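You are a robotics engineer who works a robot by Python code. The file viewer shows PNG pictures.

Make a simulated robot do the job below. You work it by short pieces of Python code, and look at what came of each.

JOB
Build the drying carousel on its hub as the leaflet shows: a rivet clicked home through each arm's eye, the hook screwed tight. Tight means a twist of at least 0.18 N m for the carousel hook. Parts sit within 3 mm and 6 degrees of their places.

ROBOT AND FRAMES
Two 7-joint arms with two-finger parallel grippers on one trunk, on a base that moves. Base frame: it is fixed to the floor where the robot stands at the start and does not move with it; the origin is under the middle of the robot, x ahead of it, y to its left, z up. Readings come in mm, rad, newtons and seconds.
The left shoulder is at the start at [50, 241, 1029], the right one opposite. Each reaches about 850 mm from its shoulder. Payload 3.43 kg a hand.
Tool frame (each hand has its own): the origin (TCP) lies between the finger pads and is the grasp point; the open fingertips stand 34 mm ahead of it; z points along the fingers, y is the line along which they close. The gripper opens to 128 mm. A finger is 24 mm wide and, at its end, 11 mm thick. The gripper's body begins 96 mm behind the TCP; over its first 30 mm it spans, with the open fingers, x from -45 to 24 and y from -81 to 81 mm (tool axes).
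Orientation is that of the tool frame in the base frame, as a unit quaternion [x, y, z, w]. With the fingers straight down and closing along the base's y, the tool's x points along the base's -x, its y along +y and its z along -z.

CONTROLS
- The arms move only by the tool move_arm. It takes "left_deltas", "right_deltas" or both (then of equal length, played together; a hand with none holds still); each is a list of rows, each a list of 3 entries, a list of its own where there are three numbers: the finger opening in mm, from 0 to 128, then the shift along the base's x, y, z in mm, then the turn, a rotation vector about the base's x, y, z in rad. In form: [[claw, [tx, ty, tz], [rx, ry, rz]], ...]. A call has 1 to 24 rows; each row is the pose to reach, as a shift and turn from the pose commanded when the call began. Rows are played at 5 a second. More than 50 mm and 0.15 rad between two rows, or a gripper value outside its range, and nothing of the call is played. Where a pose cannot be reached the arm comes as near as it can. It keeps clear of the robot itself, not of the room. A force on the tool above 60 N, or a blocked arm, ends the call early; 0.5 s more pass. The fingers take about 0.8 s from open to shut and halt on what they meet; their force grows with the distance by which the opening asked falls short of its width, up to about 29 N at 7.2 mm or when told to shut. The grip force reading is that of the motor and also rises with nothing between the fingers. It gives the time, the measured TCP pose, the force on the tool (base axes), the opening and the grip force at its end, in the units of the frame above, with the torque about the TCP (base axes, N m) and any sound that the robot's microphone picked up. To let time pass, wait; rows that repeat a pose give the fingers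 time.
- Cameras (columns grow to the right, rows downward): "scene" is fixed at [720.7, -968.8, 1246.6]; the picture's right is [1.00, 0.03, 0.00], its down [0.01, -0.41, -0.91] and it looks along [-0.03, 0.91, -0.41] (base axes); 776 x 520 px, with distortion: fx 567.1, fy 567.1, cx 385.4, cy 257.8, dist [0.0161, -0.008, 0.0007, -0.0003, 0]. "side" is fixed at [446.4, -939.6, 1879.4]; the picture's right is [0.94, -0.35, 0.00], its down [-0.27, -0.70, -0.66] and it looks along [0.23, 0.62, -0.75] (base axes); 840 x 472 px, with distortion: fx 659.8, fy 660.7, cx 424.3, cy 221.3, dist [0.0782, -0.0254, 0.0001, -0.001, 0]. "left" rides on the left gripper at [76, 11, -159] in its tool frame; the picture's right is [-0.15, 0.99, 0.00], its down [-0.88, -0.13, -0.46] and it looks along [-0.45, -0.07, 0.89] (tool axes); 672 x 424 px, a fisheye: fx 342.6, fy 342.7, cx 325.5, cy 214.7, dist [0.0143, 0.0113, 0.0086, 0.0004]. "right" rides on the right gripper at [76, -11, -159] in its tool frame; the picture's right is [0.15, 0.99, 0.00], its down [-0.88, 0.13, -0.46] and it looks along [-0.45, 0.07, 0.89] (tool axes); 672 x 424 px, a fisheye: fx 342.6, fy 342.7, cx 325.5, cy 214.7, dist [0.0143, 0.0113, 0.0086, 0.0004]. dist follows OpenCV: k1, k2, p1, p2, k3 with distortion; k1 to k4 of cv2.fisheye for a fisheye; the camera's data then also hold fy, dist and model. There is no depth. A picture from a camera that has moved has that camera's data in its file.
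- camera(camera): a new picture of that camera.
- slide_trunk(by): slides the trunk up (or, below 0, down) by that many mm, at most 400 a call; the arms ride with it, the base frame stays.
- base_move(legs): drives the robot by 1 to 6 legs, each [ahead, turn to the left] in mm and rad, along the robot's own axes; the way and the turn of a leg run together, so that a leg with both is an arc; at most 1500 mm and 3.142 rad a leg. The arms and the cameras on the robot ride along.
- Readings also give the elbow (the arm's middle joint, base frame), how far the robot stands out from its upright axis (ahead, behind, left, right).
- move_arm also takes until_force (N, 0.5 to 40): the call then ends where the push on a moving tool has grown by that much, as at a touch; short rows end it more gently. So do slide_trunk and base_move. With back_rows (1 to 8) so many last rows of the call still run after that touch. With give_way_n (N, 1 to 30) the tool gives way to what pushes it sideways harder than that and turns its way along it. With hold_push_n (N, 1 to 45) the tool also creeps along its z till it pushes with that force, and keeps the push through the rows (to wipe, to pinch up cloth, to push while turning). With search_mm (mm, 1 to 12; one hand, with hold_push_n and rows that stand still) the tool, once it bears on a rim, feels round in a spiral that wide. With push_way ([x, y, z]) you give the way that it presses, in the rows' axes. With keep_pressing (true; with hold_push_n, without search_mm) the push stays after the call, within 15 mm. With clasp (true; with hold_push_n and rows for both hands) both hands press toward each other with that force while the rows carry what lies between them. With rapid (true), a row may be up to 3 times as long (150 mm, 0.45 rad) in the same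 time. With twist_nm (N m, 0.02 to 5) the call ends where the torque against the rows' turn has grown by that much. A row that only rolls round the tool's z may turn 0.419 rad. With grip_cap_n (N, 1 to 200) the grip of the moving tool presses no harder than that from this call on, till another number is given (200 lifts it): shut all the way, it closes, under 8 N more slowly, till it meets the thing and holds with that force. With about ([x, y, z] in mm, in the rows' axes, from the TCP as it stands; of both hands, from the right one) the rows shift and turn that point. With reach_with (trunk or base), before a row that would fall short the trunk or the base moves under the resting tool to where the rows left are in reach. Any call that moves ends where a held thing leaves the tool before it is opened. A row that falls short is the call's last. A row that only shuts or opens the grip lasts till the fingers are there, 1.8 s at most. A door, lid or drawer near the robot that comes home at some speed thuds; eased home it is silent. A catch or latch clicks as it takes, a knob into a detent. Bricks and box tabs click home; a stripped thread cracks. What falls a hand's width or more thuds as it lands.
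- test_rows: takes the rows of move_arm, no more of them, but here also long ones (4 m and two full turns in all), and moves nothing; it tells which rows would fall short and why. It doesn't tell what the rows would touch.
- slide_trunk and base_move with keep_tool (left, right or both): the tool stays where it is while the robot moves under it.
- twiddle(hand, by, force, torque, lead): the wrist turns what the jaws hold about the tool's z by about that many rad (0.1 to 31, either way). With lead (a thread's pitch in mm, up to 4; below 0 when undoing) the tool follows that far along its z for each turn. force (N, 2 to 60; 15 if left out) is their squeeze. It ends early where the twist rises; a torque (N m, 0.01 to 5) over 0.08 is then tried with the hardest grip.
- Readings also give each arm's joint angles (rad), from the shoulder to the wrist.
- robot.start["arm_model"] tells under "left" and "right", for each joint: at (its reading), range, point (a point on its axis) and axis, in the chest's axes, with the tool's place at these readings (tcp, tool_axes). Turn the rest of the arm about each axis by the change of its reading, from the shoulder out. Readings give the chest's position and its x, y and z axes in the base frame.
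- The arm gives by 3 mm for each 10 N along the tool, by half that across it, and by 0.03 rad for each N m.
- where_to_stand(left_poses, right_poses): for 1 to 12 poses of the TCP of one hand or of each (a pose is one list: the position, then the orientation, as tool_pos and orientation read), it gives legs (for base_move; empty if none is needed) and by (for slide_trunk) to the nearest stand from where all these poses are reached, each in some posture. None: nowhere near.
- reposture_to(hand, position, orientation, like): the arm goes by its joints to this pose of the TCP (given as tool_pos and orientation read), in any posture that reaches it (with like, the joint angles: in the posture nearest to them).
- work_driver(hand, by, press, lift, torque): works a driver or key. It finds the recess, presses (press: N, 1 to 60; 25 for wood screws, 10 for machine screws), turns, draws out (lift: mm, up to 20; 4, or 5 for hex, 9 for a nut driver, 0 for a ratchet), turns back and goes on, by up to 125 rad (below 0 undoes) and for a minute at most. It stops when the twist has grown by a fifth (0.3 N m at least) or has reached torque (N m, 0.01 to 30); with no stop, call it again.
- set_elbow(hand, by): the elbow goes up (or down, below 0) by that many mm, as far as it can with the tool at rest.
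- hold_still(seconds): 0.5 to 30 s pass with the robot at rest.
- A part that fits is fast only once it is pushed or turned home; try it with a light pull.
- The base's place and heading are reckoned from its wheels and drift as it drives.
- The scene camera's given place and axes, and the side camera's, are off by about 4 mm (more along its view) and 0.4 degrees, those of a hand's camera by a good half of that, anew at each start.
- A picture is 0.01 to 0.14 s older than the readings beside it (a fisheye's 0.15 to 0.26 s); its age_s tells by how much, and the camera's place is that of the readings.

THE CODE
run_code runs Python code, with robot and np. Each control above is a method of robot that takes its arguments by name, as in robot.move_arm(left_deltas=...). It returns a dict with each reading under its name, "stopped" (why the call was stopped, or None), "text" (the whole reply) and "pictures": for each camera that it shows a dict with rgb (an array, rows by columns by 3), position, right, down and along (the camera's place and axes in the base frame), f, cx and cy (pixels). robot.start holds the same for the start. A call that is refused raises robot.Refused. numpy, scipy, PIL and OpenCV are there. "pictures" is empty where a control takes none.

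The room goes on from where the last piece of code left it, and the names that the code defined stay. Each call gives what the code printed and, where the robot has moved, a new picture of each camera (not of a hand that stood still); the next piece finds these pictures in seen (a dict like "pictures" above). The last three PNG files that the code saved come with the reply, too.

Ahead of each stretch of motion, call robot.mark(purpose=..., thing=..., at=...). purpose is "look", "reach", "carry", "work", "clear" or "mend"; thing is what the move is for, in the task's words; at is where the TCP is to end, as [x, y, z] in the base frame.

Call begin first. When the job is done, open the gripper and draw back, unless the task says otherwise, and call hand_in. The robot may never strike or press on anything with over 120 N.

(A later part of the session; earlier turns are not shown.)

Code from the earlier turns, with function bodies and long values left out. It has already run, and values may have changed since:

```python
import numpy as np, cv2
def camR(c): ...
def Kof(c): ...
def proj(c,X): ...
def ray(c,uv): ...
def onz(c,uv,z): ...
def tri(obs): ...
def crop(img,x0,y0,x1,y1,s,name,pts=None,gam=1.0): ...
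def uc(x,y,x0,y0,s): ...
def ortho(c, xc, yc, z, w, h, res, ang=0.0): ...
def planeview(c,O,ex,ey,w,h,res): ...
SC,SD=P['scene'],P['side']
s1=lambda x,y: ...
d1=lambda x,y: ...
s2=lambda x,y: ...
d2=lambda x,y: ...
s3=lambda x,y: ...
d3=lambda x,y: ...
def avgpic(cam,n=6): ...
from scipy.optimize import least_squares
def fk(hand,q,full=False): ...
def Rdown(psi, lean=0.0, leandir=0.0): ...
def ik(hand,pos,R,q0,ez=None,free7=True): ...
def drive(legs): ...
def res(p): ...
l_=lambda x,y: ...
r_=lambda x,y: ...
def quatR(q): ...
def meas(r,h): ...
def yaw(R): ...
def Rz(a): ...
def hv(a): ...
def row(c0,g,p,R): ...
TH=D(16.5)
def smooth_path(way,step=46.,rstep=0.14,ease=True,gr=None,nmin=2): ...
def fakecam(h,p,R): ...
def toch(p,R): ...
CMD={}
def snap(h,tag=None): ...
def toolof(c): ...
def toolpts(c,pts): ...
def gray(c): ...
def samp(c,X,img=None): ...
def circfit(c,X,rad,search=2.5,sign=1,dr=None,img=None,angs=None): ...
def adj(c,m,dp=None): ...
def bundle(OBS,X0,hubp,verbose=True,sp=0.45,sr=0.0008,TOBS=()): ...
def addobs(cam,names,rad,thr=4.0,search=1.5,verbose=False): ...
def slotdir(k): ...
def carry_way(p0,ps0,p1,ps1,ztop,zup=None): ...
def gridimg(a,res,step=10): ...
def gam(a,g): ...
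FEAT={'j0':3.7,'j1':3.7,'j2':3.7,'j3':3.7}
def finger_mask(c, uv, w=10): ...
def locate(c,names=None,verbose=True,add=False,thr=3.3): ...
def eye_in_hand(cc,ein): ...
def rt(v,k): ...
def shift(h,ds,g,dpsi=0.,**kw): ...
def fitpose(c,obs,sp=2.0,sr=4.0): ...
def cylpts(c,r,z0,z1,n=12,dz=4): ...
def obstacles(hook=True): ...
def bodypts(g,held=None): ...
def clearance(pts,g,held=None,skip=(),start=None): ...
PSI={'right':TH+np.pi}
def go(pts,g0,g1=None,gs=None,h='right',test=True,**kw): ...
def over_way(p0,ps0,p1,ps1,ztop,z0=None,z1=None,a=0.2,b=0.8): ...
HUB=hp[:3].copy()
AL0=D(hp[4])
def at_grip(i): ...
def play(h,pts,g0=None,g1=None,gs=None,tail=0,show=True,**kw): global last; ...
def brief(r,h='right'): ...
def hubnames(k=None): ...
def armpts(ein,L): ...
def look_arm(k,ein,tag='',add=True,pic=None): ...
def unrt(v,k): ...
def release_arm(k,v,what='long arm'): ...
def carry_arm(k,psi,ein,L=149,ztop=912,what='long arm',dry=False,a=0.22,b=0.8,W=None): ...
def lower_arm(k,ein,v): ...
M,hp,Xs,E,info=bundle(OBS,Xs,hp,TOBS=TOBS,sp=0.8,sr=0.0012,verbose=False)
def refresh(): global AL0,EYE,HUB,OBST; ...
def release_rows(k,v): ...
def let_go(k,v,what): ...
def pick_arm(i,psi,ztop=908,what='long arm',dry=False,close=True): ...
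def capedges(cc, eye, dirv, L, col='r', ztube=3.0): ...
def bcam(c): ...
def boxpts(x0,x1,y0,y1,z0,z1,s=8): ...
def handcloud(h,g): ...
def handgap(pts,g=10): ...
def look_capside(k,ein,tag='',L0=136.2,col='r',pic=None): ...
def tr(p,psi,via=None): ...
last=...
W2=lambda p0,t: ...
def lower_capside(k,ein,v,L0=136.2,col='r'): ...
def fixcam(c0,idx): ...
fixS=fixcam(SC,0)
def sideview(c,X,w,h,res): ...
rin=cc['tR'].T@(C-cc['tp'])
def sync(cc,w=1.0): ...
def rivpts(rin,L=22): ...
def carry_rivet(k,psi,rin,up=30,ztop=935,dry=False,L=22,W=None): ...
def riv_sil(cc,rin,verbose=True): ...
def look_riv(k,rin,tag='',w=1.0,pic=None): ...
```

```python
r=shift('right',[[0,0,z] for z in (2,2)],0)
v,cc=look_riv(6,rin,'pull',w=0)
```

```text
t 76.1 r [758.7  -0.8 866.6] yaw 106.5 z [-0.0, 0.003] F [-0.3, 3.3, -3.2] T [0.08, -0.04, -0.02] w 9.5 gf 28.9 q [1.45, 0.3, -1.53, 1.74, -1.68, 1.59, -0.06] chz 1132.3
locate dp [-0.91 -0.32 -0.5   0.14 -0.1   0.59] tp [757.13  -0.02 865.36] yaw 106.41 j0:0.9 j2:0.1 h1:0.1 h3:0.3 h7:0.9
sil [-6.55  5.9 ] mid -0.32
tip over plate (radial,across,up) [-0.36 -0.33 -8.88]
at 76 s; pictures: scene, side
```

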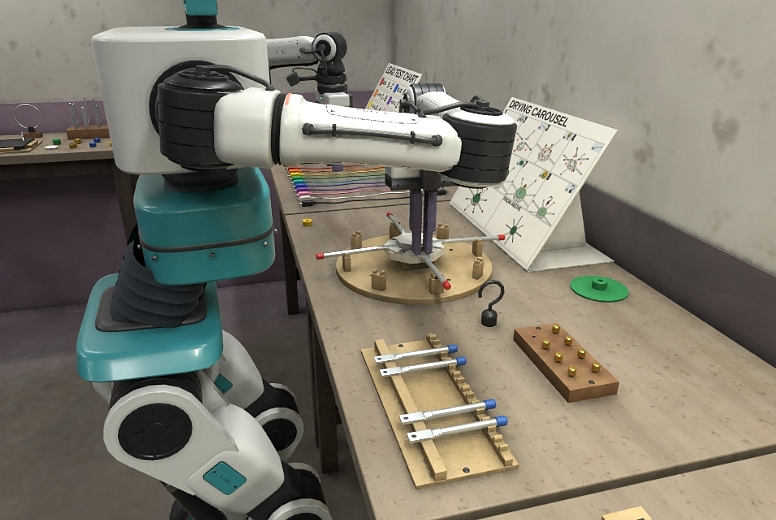

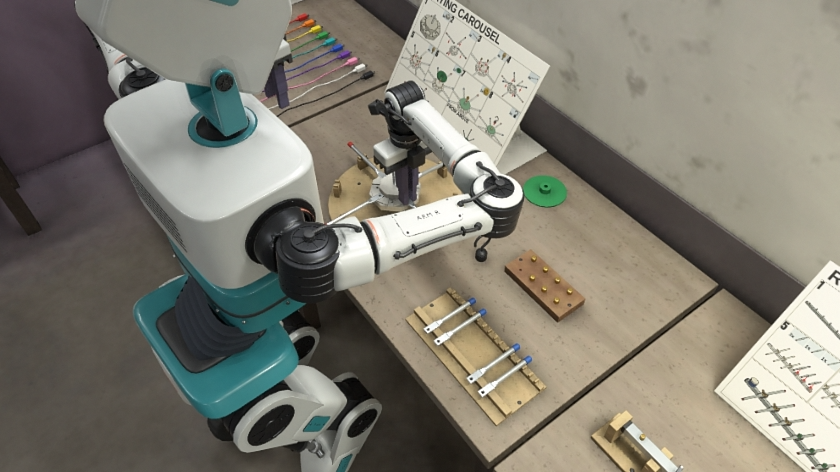

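```python
scA=robot.camera(camera='scene')['pictures']['scene']
r=shift('right',[[0,0,-z] for z in (2.5,5,6.5,6.5)],0)
scB=robot.camera(camera='scene')['pictures']['scene']
v,cc=look_riv(6,rin,'back',w=0)
for k in (0,2,4):
    E_,uv,s=circfit(cc,Xs['h%d'%k]+[0,0,3],3.1); print(k,rt(E_-Xs['h%d'%k],k),round(s,1))
a=crop(scA['rgb'],305,205,515,305,6,'a.png'); b=crop(scB['rgb'],305,205,515,305,6,'b.png'); crop(SC['rgb'],305,205,515,305,6,'c.png')
```

```text
t 77.1 r [759.   -0.7 861.7] yaw 106.5 z [-0.002, 0.001] F [-1.0, -1.6, 2.9] T [0.02, 0.01, -0.04] w 9.5 gf 28.8 q [1.45, 0.3, -1.54, 1.74, -1.69, 1.59, -0.06] chz 1132.4
locate dp [-1.91 -0.27 -0.28 -0.03 -0.22  0.85] tp [757.41   0.14 862.42] yaw 106.45 j0:0.5 j2:0.6 h1:0.3 h3:0.3 h7:0.6
sil [-6.6  5.3] mid -0.65
tip over plate (radial,across,up) [ -0.27  -0.01 -11.84]
0 [-0.29  0.04  3.  ] 6.9
2 [0.17 0.2  3.  ] 6.7
4 [-0.23  0.09  3.  ] 4.2
at 77 s; pictures: scene, right, side, a.png, b.png, c.png
```

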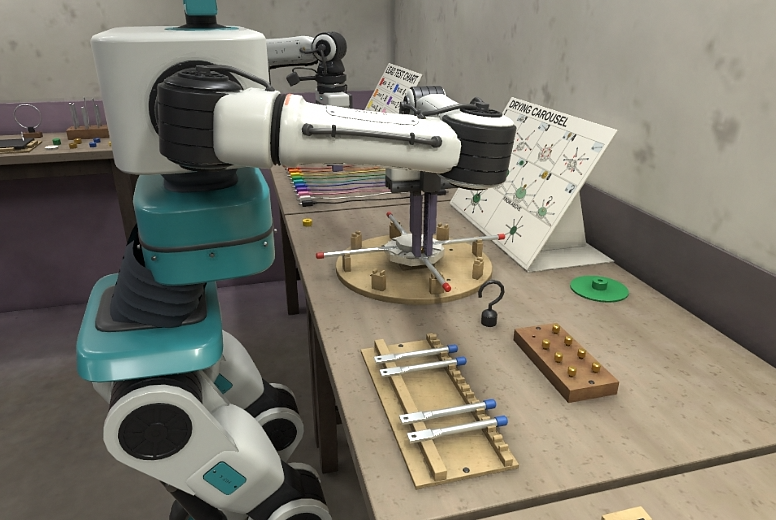

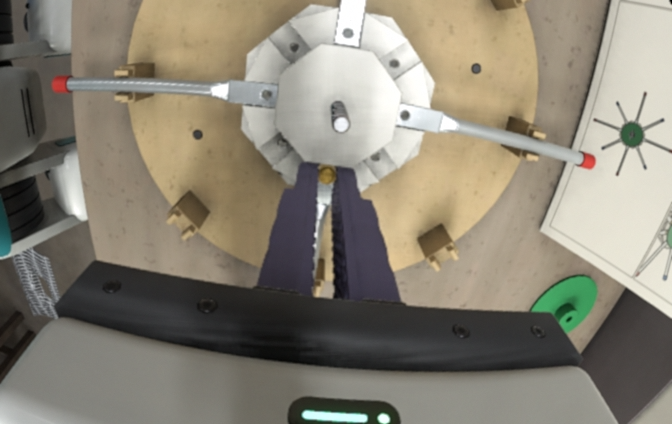

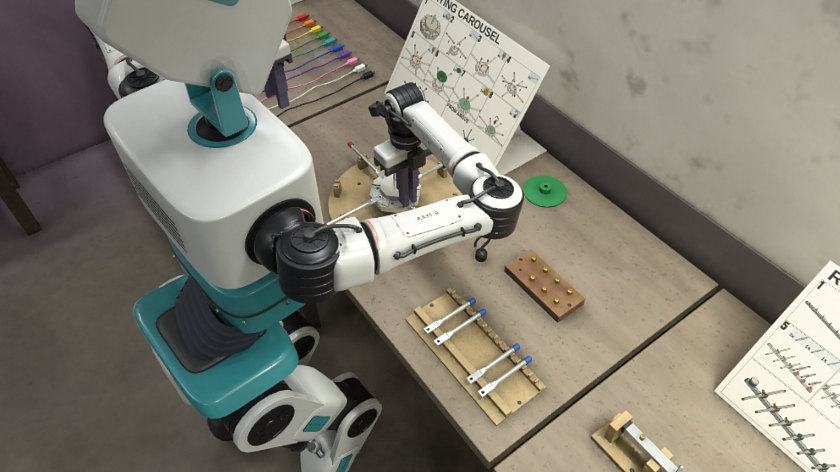

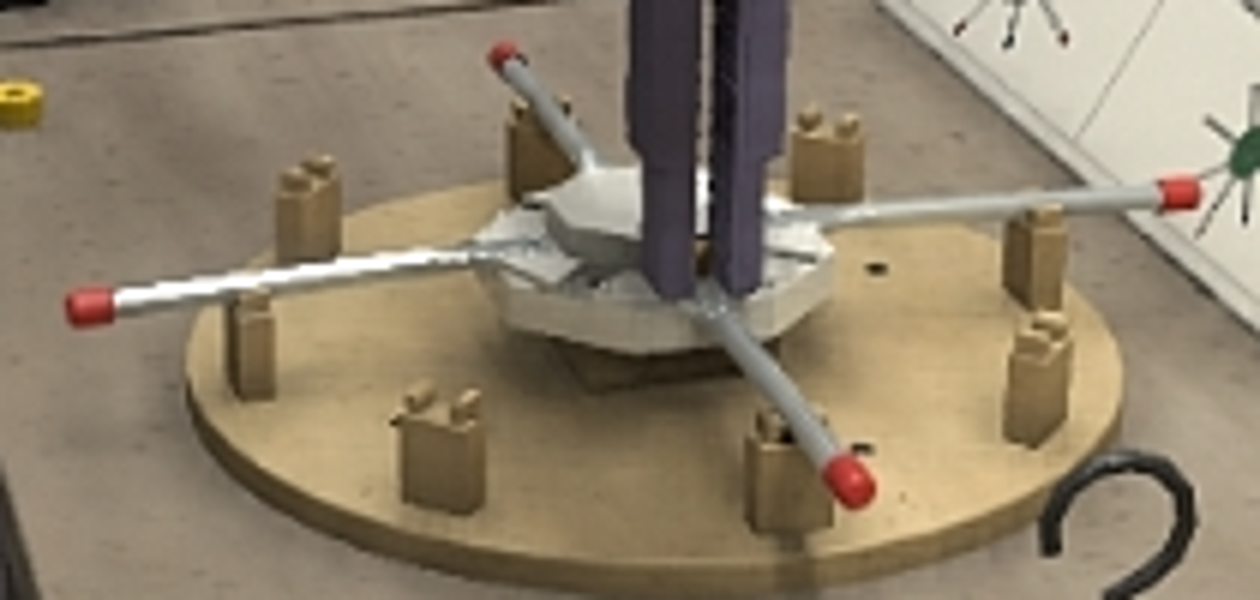

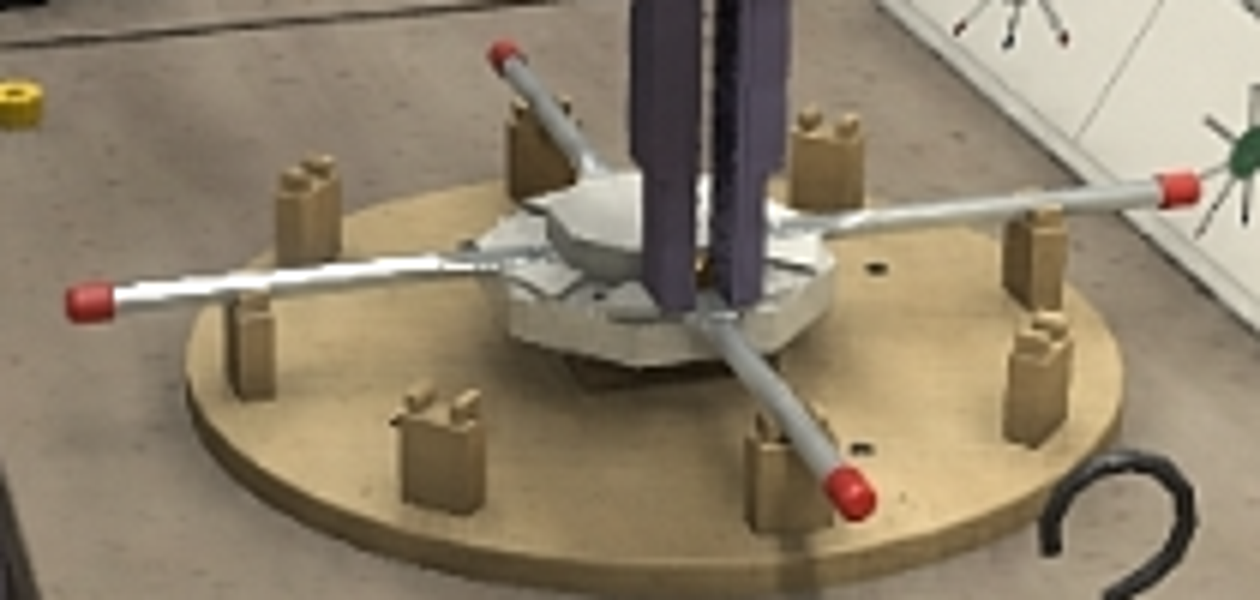

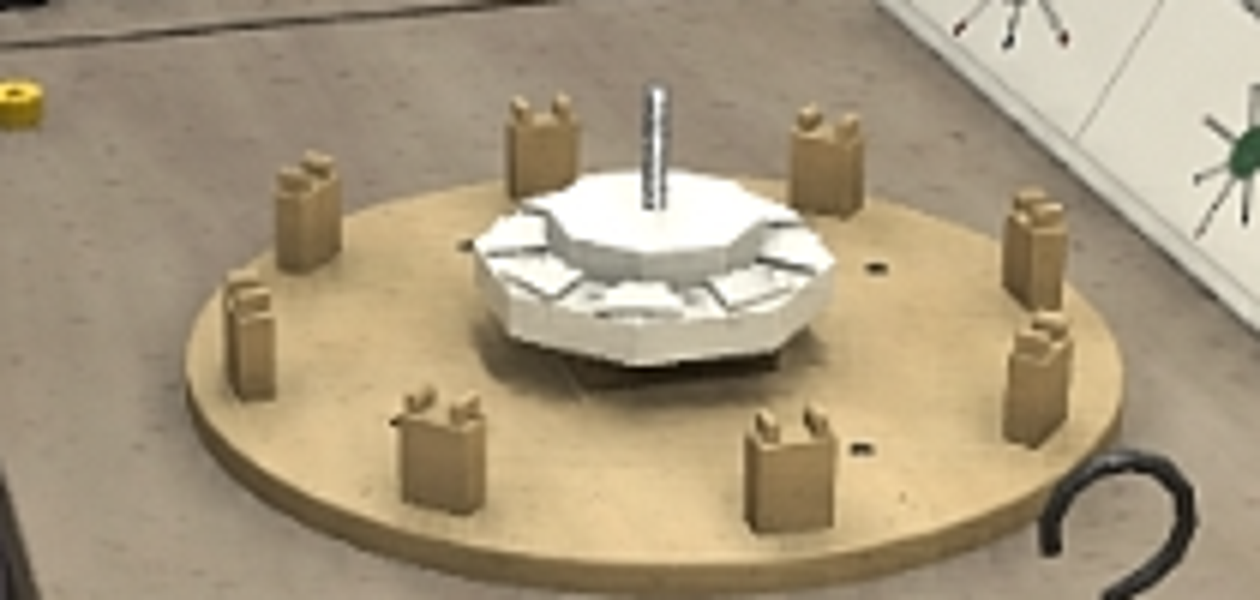

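```python
CMD['right']=(np.array([757.5,0.0,860.9]),CMD['right'][1])
robot.mark(purpose="clear",thing="rivet",at=[757.5,0,900])
r=shift('right',[[0,0,1.2],[0,0,1.2],[0,0,3],[0,0,18],[0,0,36],[0,0,39]],[0,20,20,20,20,20])
FEAT['stud']=-3.0
lib11=r'''
def locate_hub(c,k=None,verbose=True,usestud=True):
    """tool pose from the jig's screws and the hub's own holes; the hub may have shifted a little in its nest"""
    h=c['hand']; names=hubnames(k)+(['stud'] if usestud else []); x=np.zeros(9); sc_=np.array([1,1,1,1e-3,1e-3,1e-3])
    def pt(n,x): return Xs[n] if n[0]=='j' else HUB+Rz(x[8]*1e-3)@(Xs[n]-HUB)+[x[6],x[7],0]
    for search in (3.0,1.0):
        cc=adj(c,M[h],x[:6]*sc_); cc['g']=gray(c); obs=[]
        for n in names:
            X=pt(n,x); u=proj(cc,X); v=X-cc['position']; ang=np.degrees(np.arccos(-v[2]/np.linalg.norm(v)))
            if not(7<u[0]<666 and 7<u[1]<290) or ang>50 or finger_mask(c,u,7): continue
            C,uv,s=circfit(cc,X,FEAT[n],search=search) if FEAT[n]>0 else circfit(cc,X,-FEAT[n],search=search,sign=-1,dr=0.6)
            if s>3.3 and np.linalg.norm(C-X)<search+1: obs.append((n,uv,(0.15 if n[0]!='h' else 0.25)+ang/150))
        def f(x):
            d=adj(c,M[h],x[:6]*sc_)
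            return np.concatenate([(proj(d,pt(n,x))-uv)/s for n,uv,s in obs]+[x/[1.2,1.2,1.5,1.,1.,1.5,.4,.4,6]])
        x=least_squares(f,x,loss='soft_l1',f_scale=1.5).x
    cc=adj(c,M[h],x[:6]*sc_); cc['g']=gray(c); cc['n']=len(obs); cc['pt']=lambda n:pt(n,x)
    if verbose: print('locate',x[:6],'hub shift',x[6:],'tp',cc['tp'],' '.join('%s:%.1f'%(n,np.linalg.norm(proj(cc,pt(n,x))-uv)) for n,uv,s in obs))
    return cc
'''
open('lib11.py','w').write(lib11); exec(lib11)
c=snap('right','rel riv6'); cc=locate_hub(c,6)
for k in (0,2,4):
    E_,uv,s=circfit(cc,Xs['h%d'%k]+[0,0,3.5],3.1); print(k,rt(E_-cc['pt']('h%d'%k),k),round(s,1))
crop(c['rgb'],270,60,410,220,6,'a.png',proj(cc,[cc['pt']('h6')+[0,0,z] for z in (3.5,14)]),gam=1.2)
sc=fixS(robot.camera(camera='scene')['pictures']['scene'])
gridimg(sideview(sc,np.r_[Xs['h6'][:2],826],60,50,0.06),0.06,5).save('b.png')
```

```text
t 78.8 r [757.   -0.4 901. ] yaw 106.5 z [-0.002, 0.001] F [0.7, -0.4, -0.3] T [-0.02, 0.0, 0.02] w 19.5 gf 0.0 q [1.51, 0.3, -1.49, 1.75, -1.62, 1.64, -0.05] chz 1132.3
locate [ 0.59 -1.12 -1.57  0.78 -0.1   0.43] hub shift [ 0.21  0.13 -7.28] tp [757.43  -0.53 898.08] j0:0.3 j2:0.6 h1:0.3 h3:0.6 h7:0.6 stud:0.5
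0 [0.04 0.03 3.5 ] 7.0
2 [-0.09  0.38  3.5 ] 6.6
4 [-0.36  0.67  3.5 ] 4.5
at 79 s; pictures: scene, right, side, a.png, b.png
```

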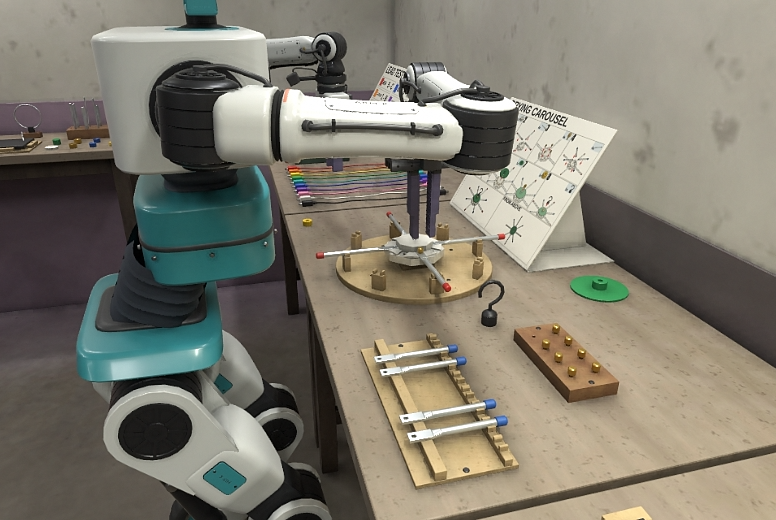

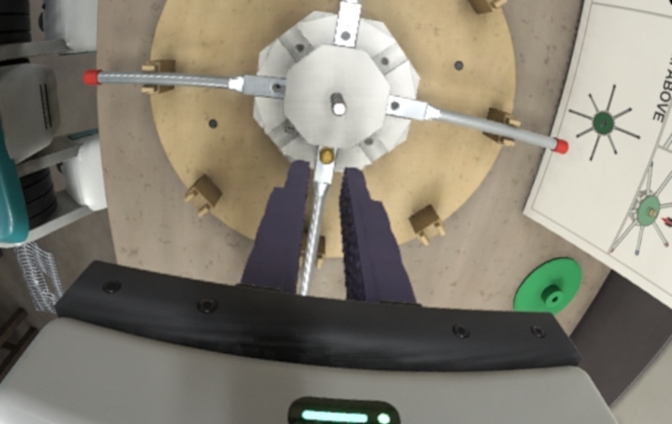

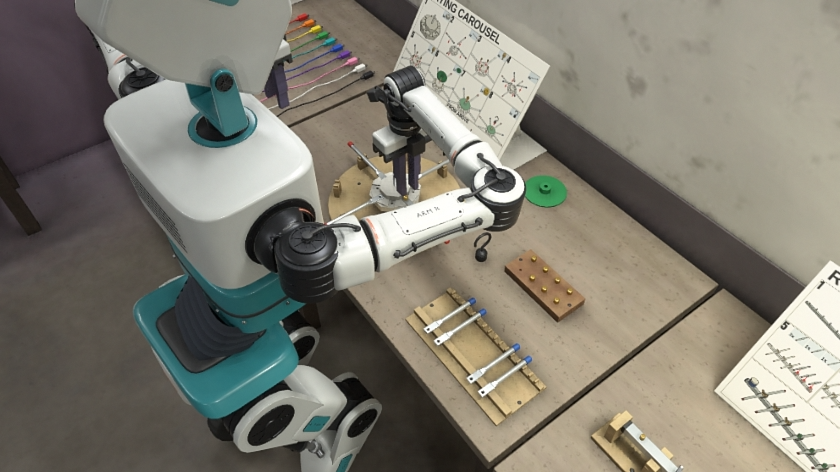

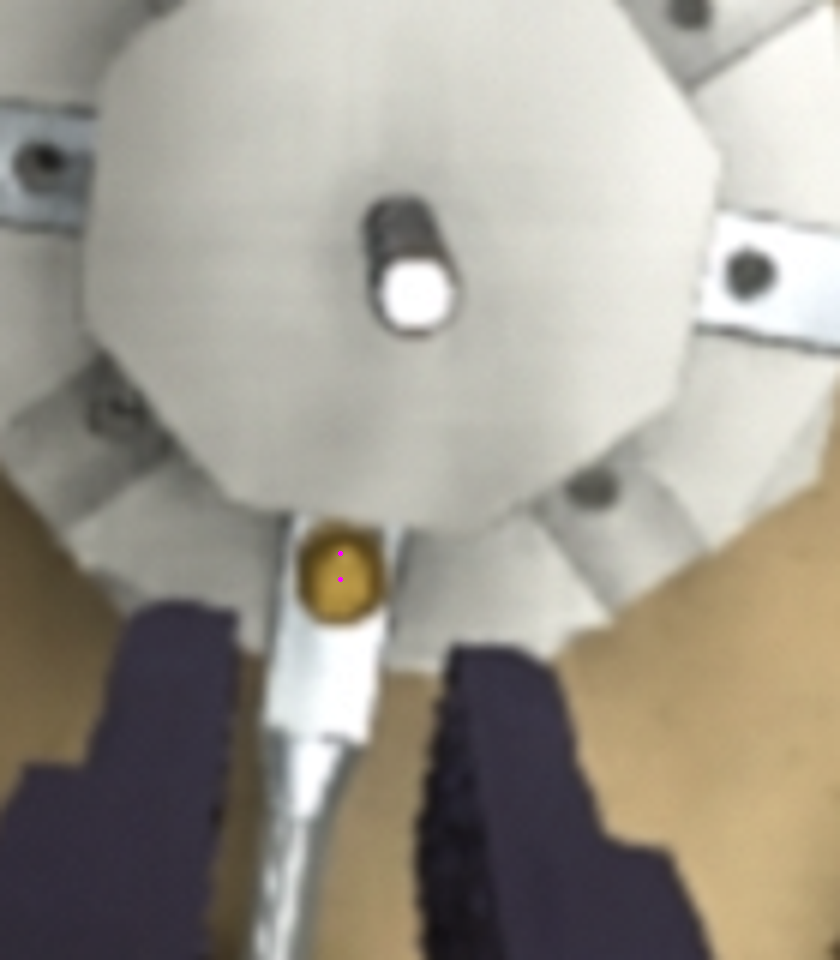

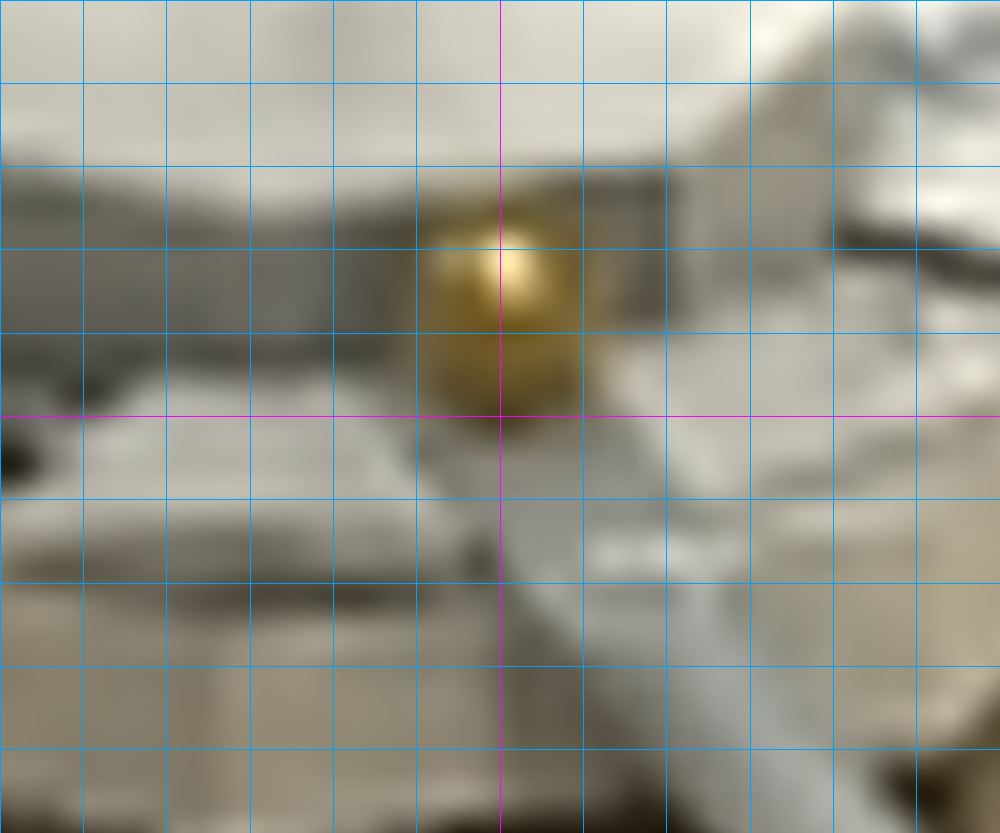

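```python
lib12=r'''
BLOCK=set(range(1,8))
def top_fit(cc,X,search=2.5):
    """rivet head in the block: bright top if there is one, else its golden outline"""
    C,uv,s=circfit(cc,X,4.0,search=search,sign=-1,dr=0.6)
    return C,s
def look_block(tag,skip=()):
    c=snap('right',tag); cc=locate(c,['rscr0','rscr1','ascr0','ascr1']+['rt%d'%j for j in BLOCK if j not in skip],thr=4.0)
    return cc
def reach_rivet(i,psi,xo,ztop=915,W=None,dry=False):
    g=Xs['rt%d'%i]-xo*hv(psi); g[2]=Xs['rt%d'%i][2]+25.3
    p0=CMD['right'][0]; t=g+[0,0,20]; big=abs(psi-PSI['right'])>1.7
    W=W(p0,t) if W else over_way(p0,PSI['right'],t,psi,ztop,z1=t[2]+16,a=0.15,b=0.8)
    pts=smooth_path(W,step=46,rstep=0.2 if big else 0.143); pts[-1]=(1,t+[0,0,1.5],psi); pts.append((1,t,psi))
    print(len(pts),clearance(pts,20,start=CMD['right']))
    if dry: return pts
    robot.mark(purpose="reach",thing="rivet",at=g.tolist())
    return go(pts,20,**({'rapid':True} if big else {}))
def grip_rivet(i,xo,pic='a.png'):
    cc=look_block('over riv%d'%i); psi=PSI['right']
    if cc['n']>=2: sync(cc,0.7)
    g=Xs['rt%d'%i]-xo*hv(psi); g[2]=Xs['rt%d'%i][2]+25.3
    d=g-CMD['right'][0]; d[2]=g[2]-0.5*(CMD['right'][0][2]+last['right_tool_pos'][2]); print('down',d)
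    r=shift('right',[d*[1,1,0.5],d*[1,1,0.9],d,d],[20,20,20,0])
    BLOCK.discard(i)
    cc=look_block('grip riv%d'%i); sync(cc,0.7)
    r0=cc['tR'].T@(Xs['rt%d'%i]-cc['tp'])
    C,s=top_fit(cc,Xs['rt%d'%i],1.5); r1=cc['tR'].T@(C-cc['tp']); print('by map',r0,'by top',r1,round(s,1))
    rin=r1 if s>5 else r0; rin[1]=0
    crop(cc['rgb'],270,120,390,240,6,pic,proj(cc,cc['tp']+cc['tR']@rin))
    return rin
def look_riv(k,rin,tag='',w=1.0,pic=None):
    c=snap('right','riv%d %s'%(k,tag)); cc=locate_hub(c,k)
    if cc['n']>=2: sync(cc,w)
    o=riv_sil(cc,rin)
    tip=cc['tp']+cc['tR']@(rin+[0,0,23]); v=rt(tip-cc['pt']('h%d'%k),k)-[0,0,3.5]
    E_,uv,s=circfit(cc,cc['pt']('h%d'%k)+[0,0,3.5],3.1,search=1.5)
    print('tip over plate (radial,across,up)',v,'| eye-hole',rt(E_-cc['pt']('h%d'%k),k)[:2],round(s,1))
    if pic: crop(c['rgb'],270,110,390,240,6,pic,proj(cc,cc['pt']('h%d'%k)+[0,0,3.5]),gam=1.2)
    return v,cc
'''
open('lib12.py','w').write(lib12); exec(lib12)
CMD['right']=(np.array([757.3,-0.3,900.0]),CMD['right'][1])
r=reach_rivet(4,TH+np.pi/2,-7.3)
rin=grip_rivet(4,-7.3)
```

```text
10 {'stud': (37, 0), 'boss': (30, 0), 'hook': (18, 6), 'block': (10, 9)}
t 81.0 r [ 951.4 -220.5  857.5] yaw 106.7 z [-0.002, 0.001] F [0.1, 0.5, -0.2] T [0.01, 0.01, -0.02] w 19.5 gf 0.1 q [1.41, 0.86, -1.46, 1.53, -1.67, 1.56, -0.83] chz 1132.4
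locate dp [ 1.51 -0.92  1.71 -0.15 -0.07  0.12] tp [ 952.81 -220.77  860.61] yaw 106.42 ascr0:0.1 rt4:0.3 rt5:0.4 rt6:0.3
down [ -1.59   1.82 -20.92]
t 82.6 r [ 950.6 -216.   835. ] yaw 106.4 z [0.0, 0.0] F [0.1, -0.8, 0.4] T [-0.03, -0.02, 0.01] w 9.7 gf 29.4 q [1.38, 0.84, -1.48, 1.52, -1.7, 1.51, -0.82] chz 1132.3
locate dp [ 0.12 -1.77 -0.67 -0.03 -0.3   0.03] tp [ 949.96 -216.99  835.96] yaw 106.30 ascr0:0.5 rt1:0.2
by map [-8.59  0.25 23.57] by top [-9.04 -0.05 23.57] 7.0
at 83 s; pictures: scene, right, side, a.png
```

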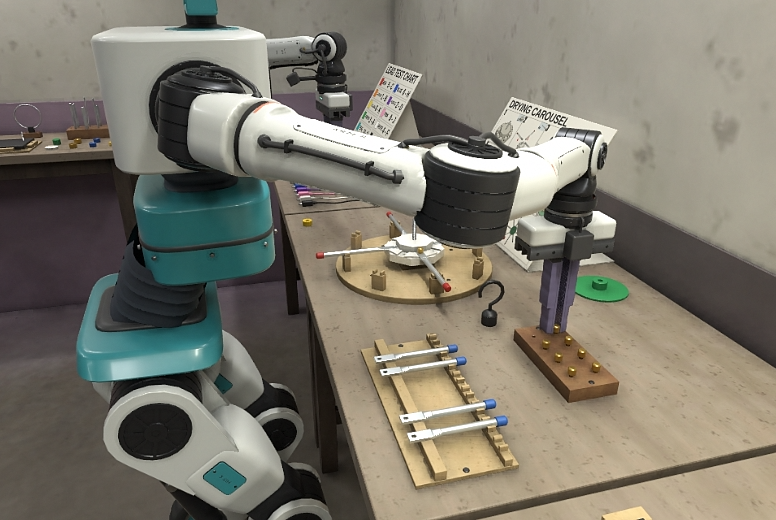

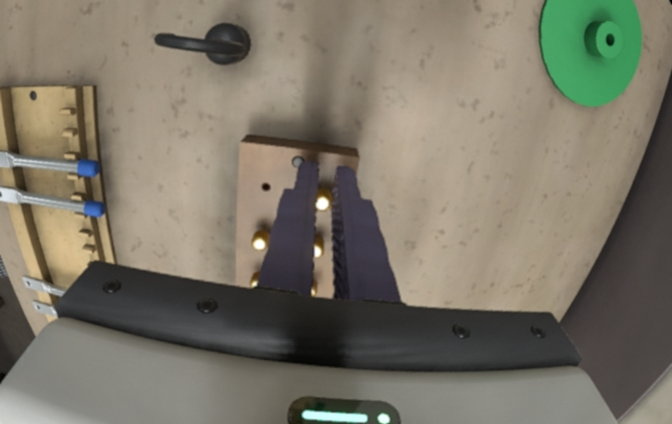

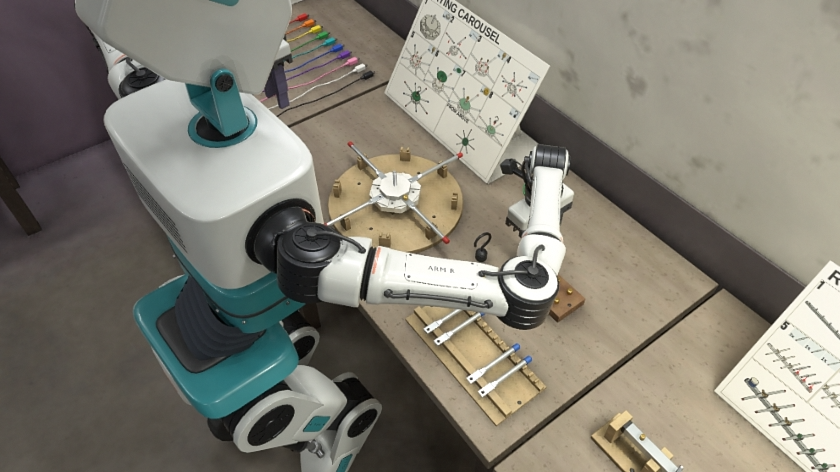

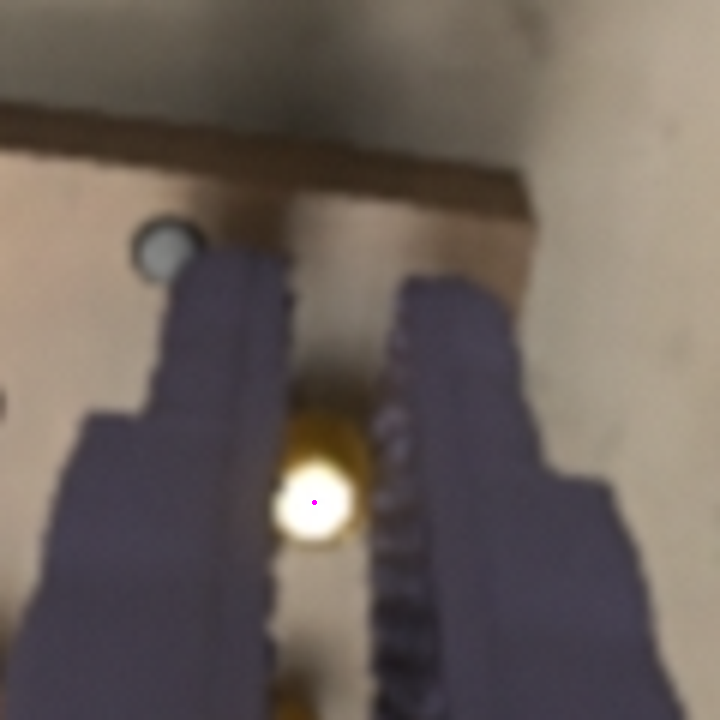

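```python
def Wr(psi,side=(0,0),ztop=935,a=0.2,b=0.8,zb=None):
    return lambda p0,t:[[*p0,PSI['right']],[p0[0],p0[1],p0[2]+45,PSI['right']],[*(p0+a*(t-p0))[:2],ztop,PSI['right']+a*(psi-PSI['right'])],[*((p0+b*(t-p0))[:2]+side),zb or ztop,PSI['right']+(b+0.4*(1-b))*(psi-PSI['right'])],[t[0],t[1],t[2]+14,psi],[*t,psi]]
psi=AL0+np.pi/2
pts=carry_rivet(2,psi,rin,up=26,dry=True,L=14,W=Wr(psi,(22,14),b=0.82,zb=925))
r=carry_rivet(2,psi,rin,up=26,L=14,W=Wr(psi,(22,14),b=0.82,zb=925))
v,cc=look_riv(2,rin,'hover',w=0.7,pic='a.png')
cl=snap('left','w'); crop(cl['rgb'],0,200,110,310,8,'c.png',gam=1.0)
```

```text
14 {'stud': (11, 8), 'boss': (7, 9), 'hubrim': (10, 10), 'hook': (33, 2), 'block': (34, 0)}
14 {'stud': (11, 8), 'boss': (7, 9), 'hubrim': (10, 10), 'hook': (33, 2), 'block': (34, 0)}
t 85.9 r [730.1  95.4 885. ] yaw 106.4 z [0.0, 0.0] F [-0.3, 0.7, -0.7] T [0.01, -0.01, -0.03] w 9.7 gf 28.6 q [1.5, -0.02, -1.52, 1.42, -1.65, 1.61, -0.06] chz 1130.3
locate [ 0.66 -0.1   0.7   0.01 -0.09  0.47] hub shift [0. 0. 0.] tp [730.13  95.53 885.42] j0:0.1 j2:0.5 j3:0.1
sil [-6.95  6.55] mid -0.20
tip over plate (radial,across,up) [ 2.19 -0.73 12.96] | eye-hole [0.12 1.08] 2.4
at 86 s; pictures: scene, right, side, a.png, c.png
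```

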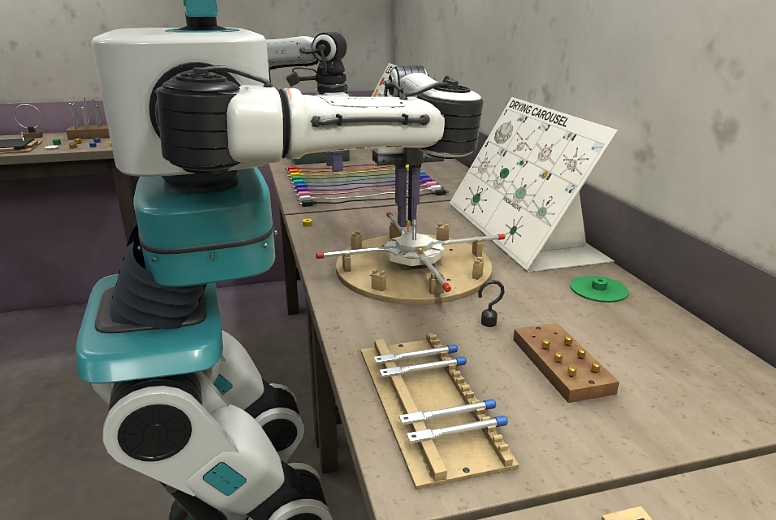

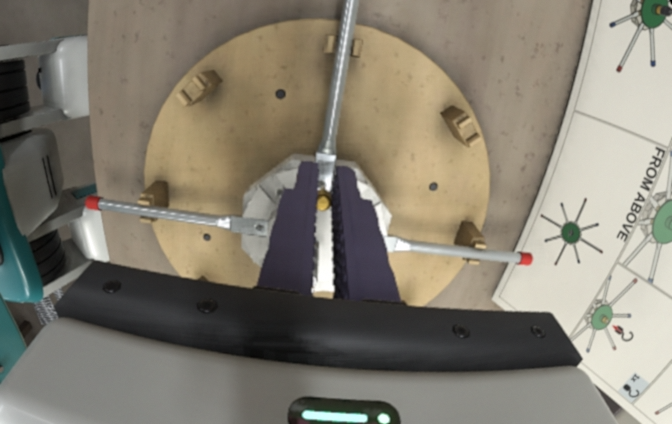

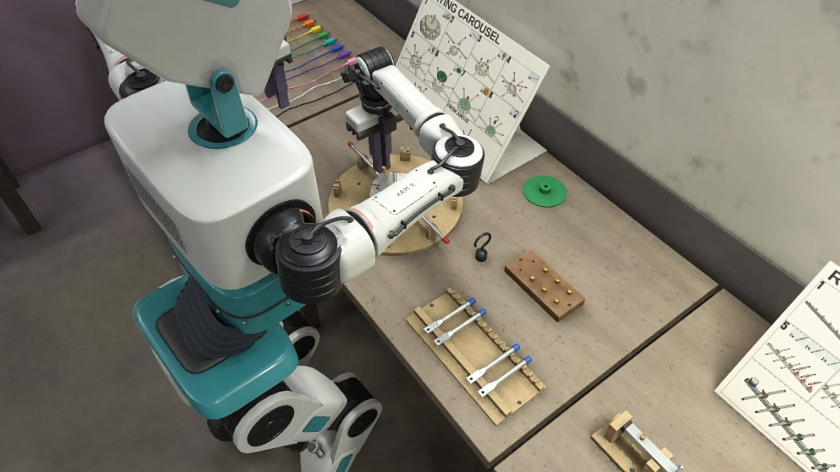

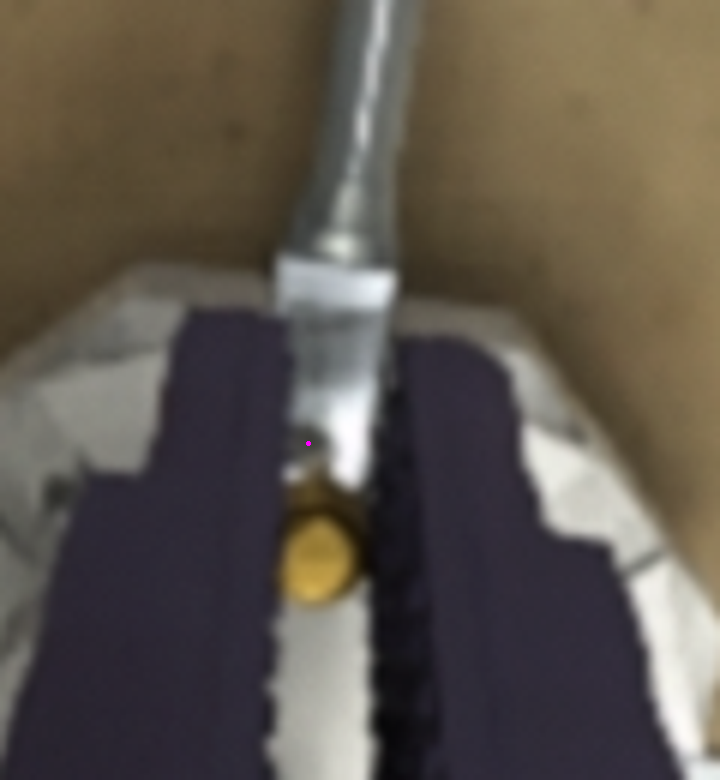

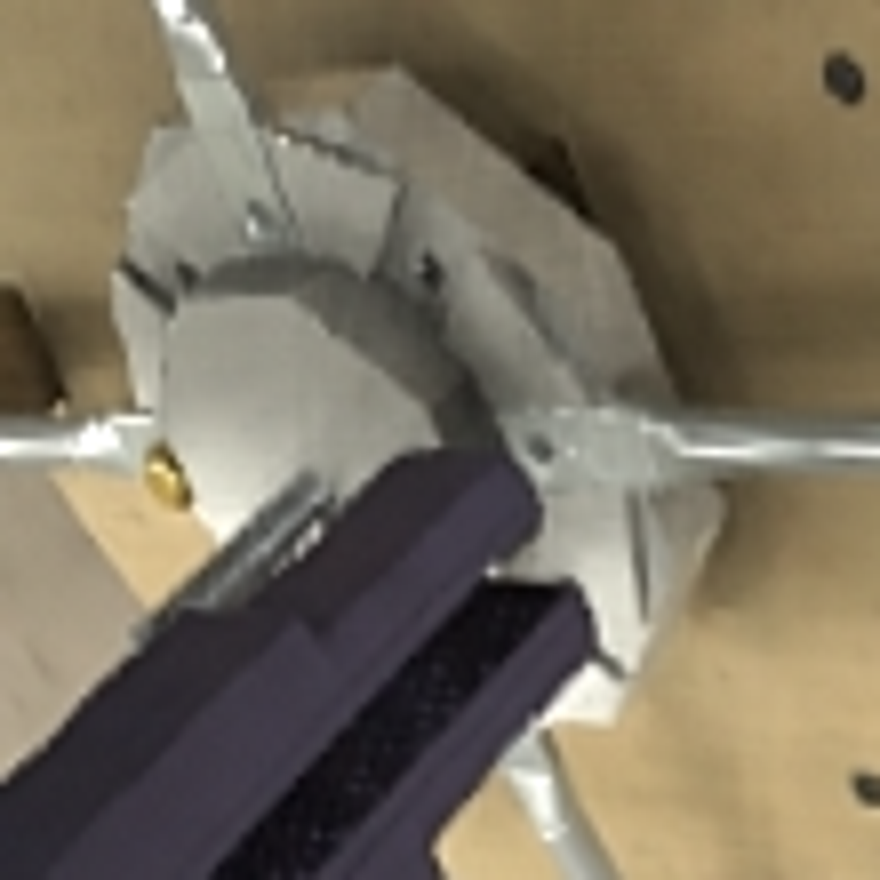

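```python
def low_riv(k,rin,v):
    d=unrt((np.array([0,0,3.0])-v)*[0.85,0.85,1],k)
    r=shift('right',[d*[1,1,0.5],d*[1,1,0.93],d],0,show=False)
    return look_riv(k,rin,'low',pic='a.png')
def press_riv(k,rin,v,F=16):
    robot.mark(purpose="work",thing="rivet",at=(CMD['right'][0]-[0,0,v[2]+11.5]).tolist())
    d=unrt(np.array([-v[0],-v[1],0])*0.8,k); z0=min(v[2],4.0)
    zs=[1.0,z0+1.5,z0+5,z0+8.5,z0+11.5,z0+14.5,z0+17.5,z0+20.5]
    r=shift('right',[d+[0,0,-z] for z in zs],0,until_force=F)
    v,cc=look_riv(k,rin,'pressed',w=0,pic='b.png')
    return r,v
v,cc=low_riv(2,rin,v)
if np.hypot(*v[:2])<1.0: r,v=press_riv(2,rin,v)
```

```text
locate [ 1.03 -0.25  1.25 -0.06 -0.06  0.27] hub shift [0. 0. 0.] tp [730.31  93.05 876.58] j0:0.1 j2:0.2 j3:0.1
sil [-7.    6.75] mid -0.12
tip over plate (radial,across,up) [-0.24 -0.26  4.12] | eye-hole [ 1.92 -1.19] 1.1
t 88.8 r [729.1  93.7 861.5] yaw 106.4 z [0.003, 0.0] F [0.5, -0.7, 4.9] T [-0.07, -0.05, 0.01] w 9.7 gf 28.6 q [1.47, -0.02, -1.55, 1.43, -1.68, 1.58, -0.05] chz 1130.1
   >> stopped in row 8 (right hand): the force on the tool changed by as much as was asked; the commanded pose now lies on the row's line, as far along as the tool got
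locate [ 0.8  -0.18  1.05 -0.11  0.01  0.58] hub shift [0. 0. 0.] tp [729.44  93.81 861.71] j0:0.1 j2:0.5 j3:0.1
sil [-7.5  6.8] mid -0.35
tip over plate (radial,across,up) [  0.6    0.3  -10.72] | eye-hole [ 1.81 -0.41] 0.7
at 89 s; pictures: scene, right, side, a.png, b.png
```

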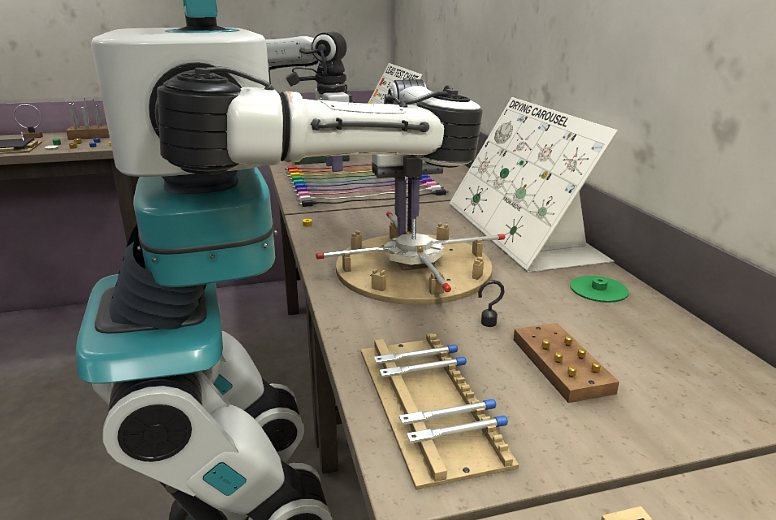

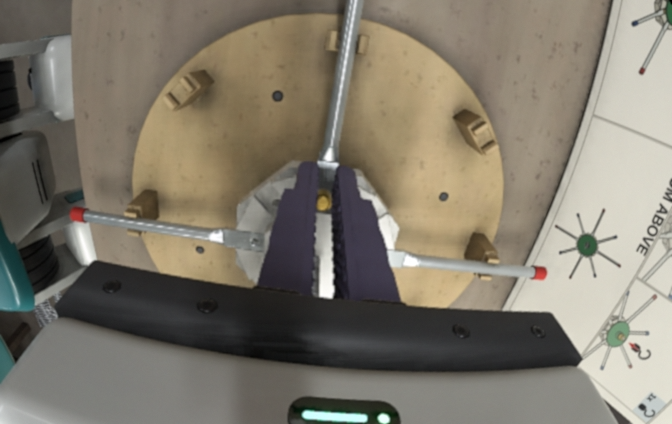

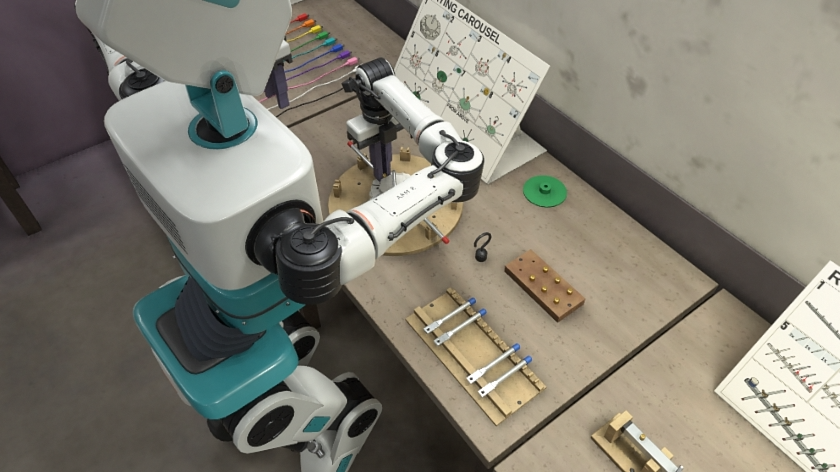

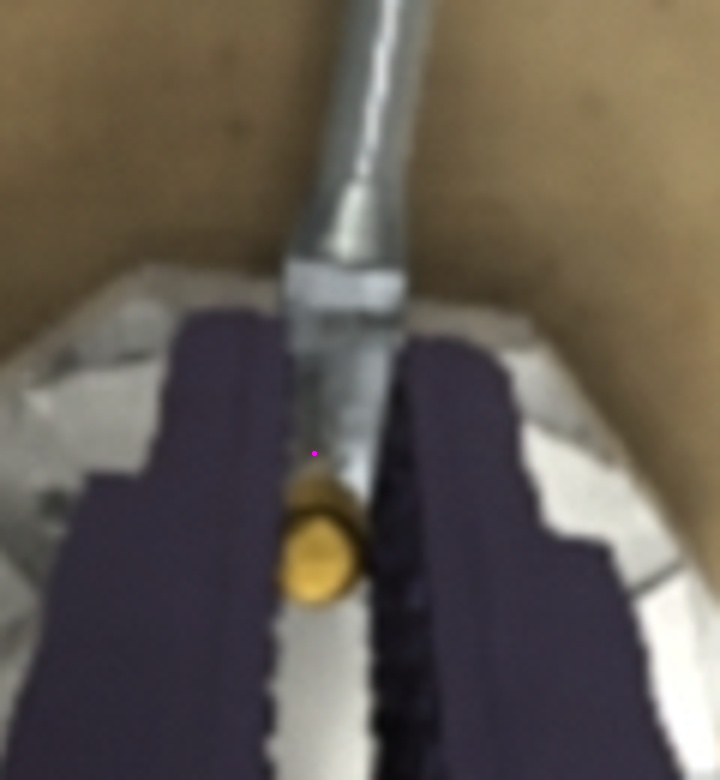

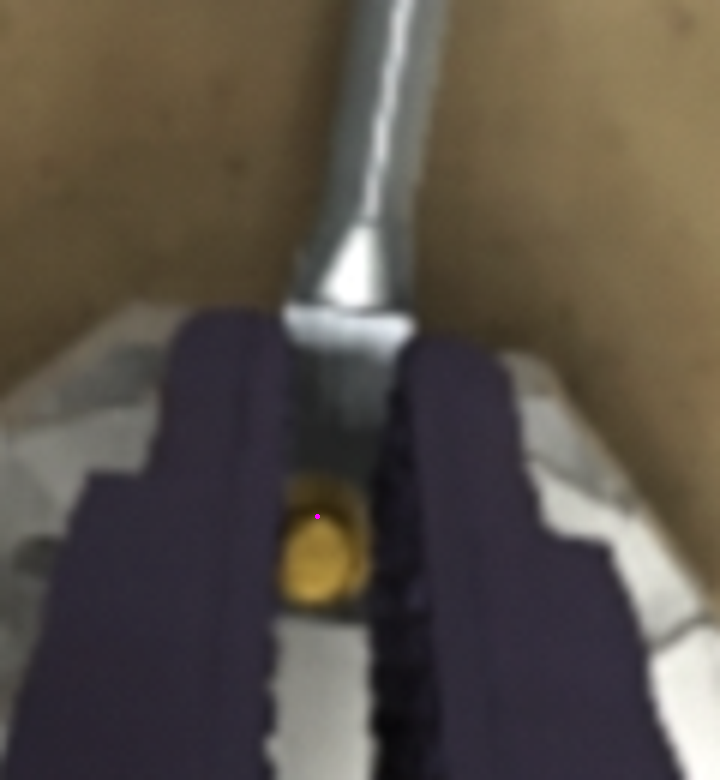

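```python
r=shift('right',[[0,0,-z] for z in (3,5.5,7.5,9,10)],0,until_force=19)
v,cc=look_riv(2,rin,'pressed',w=0,pic='b.png')
```

```text
t 90.0 r [729.5  93.4 860.2] yaw 106.4 z [0.006, 0.005] F [2.0, -1.5, 21.5] T [-0.08, -0.04, 0.0] w 9.7 gf 29.5 q [1.46, -0.02, -1.55, 1.43, -1.69, 1.57, -0.05] chz 1130.3
locate [ 0.93  0.67  0.19  0.01 -0.04  0.72] hub shift [0. 0. 0.] tp [729.15  93.91 861.01] j0:0.0 j2:0.4 j3:0.1
sil [-7.45  6.75] mid -0.35
tip over plate (radial,across,up) [  1.01   0.35 -11.47] | eye-hole [ 1.07 -0.07] 0.7
at 90 s; pictures: scene, side, b.png
```

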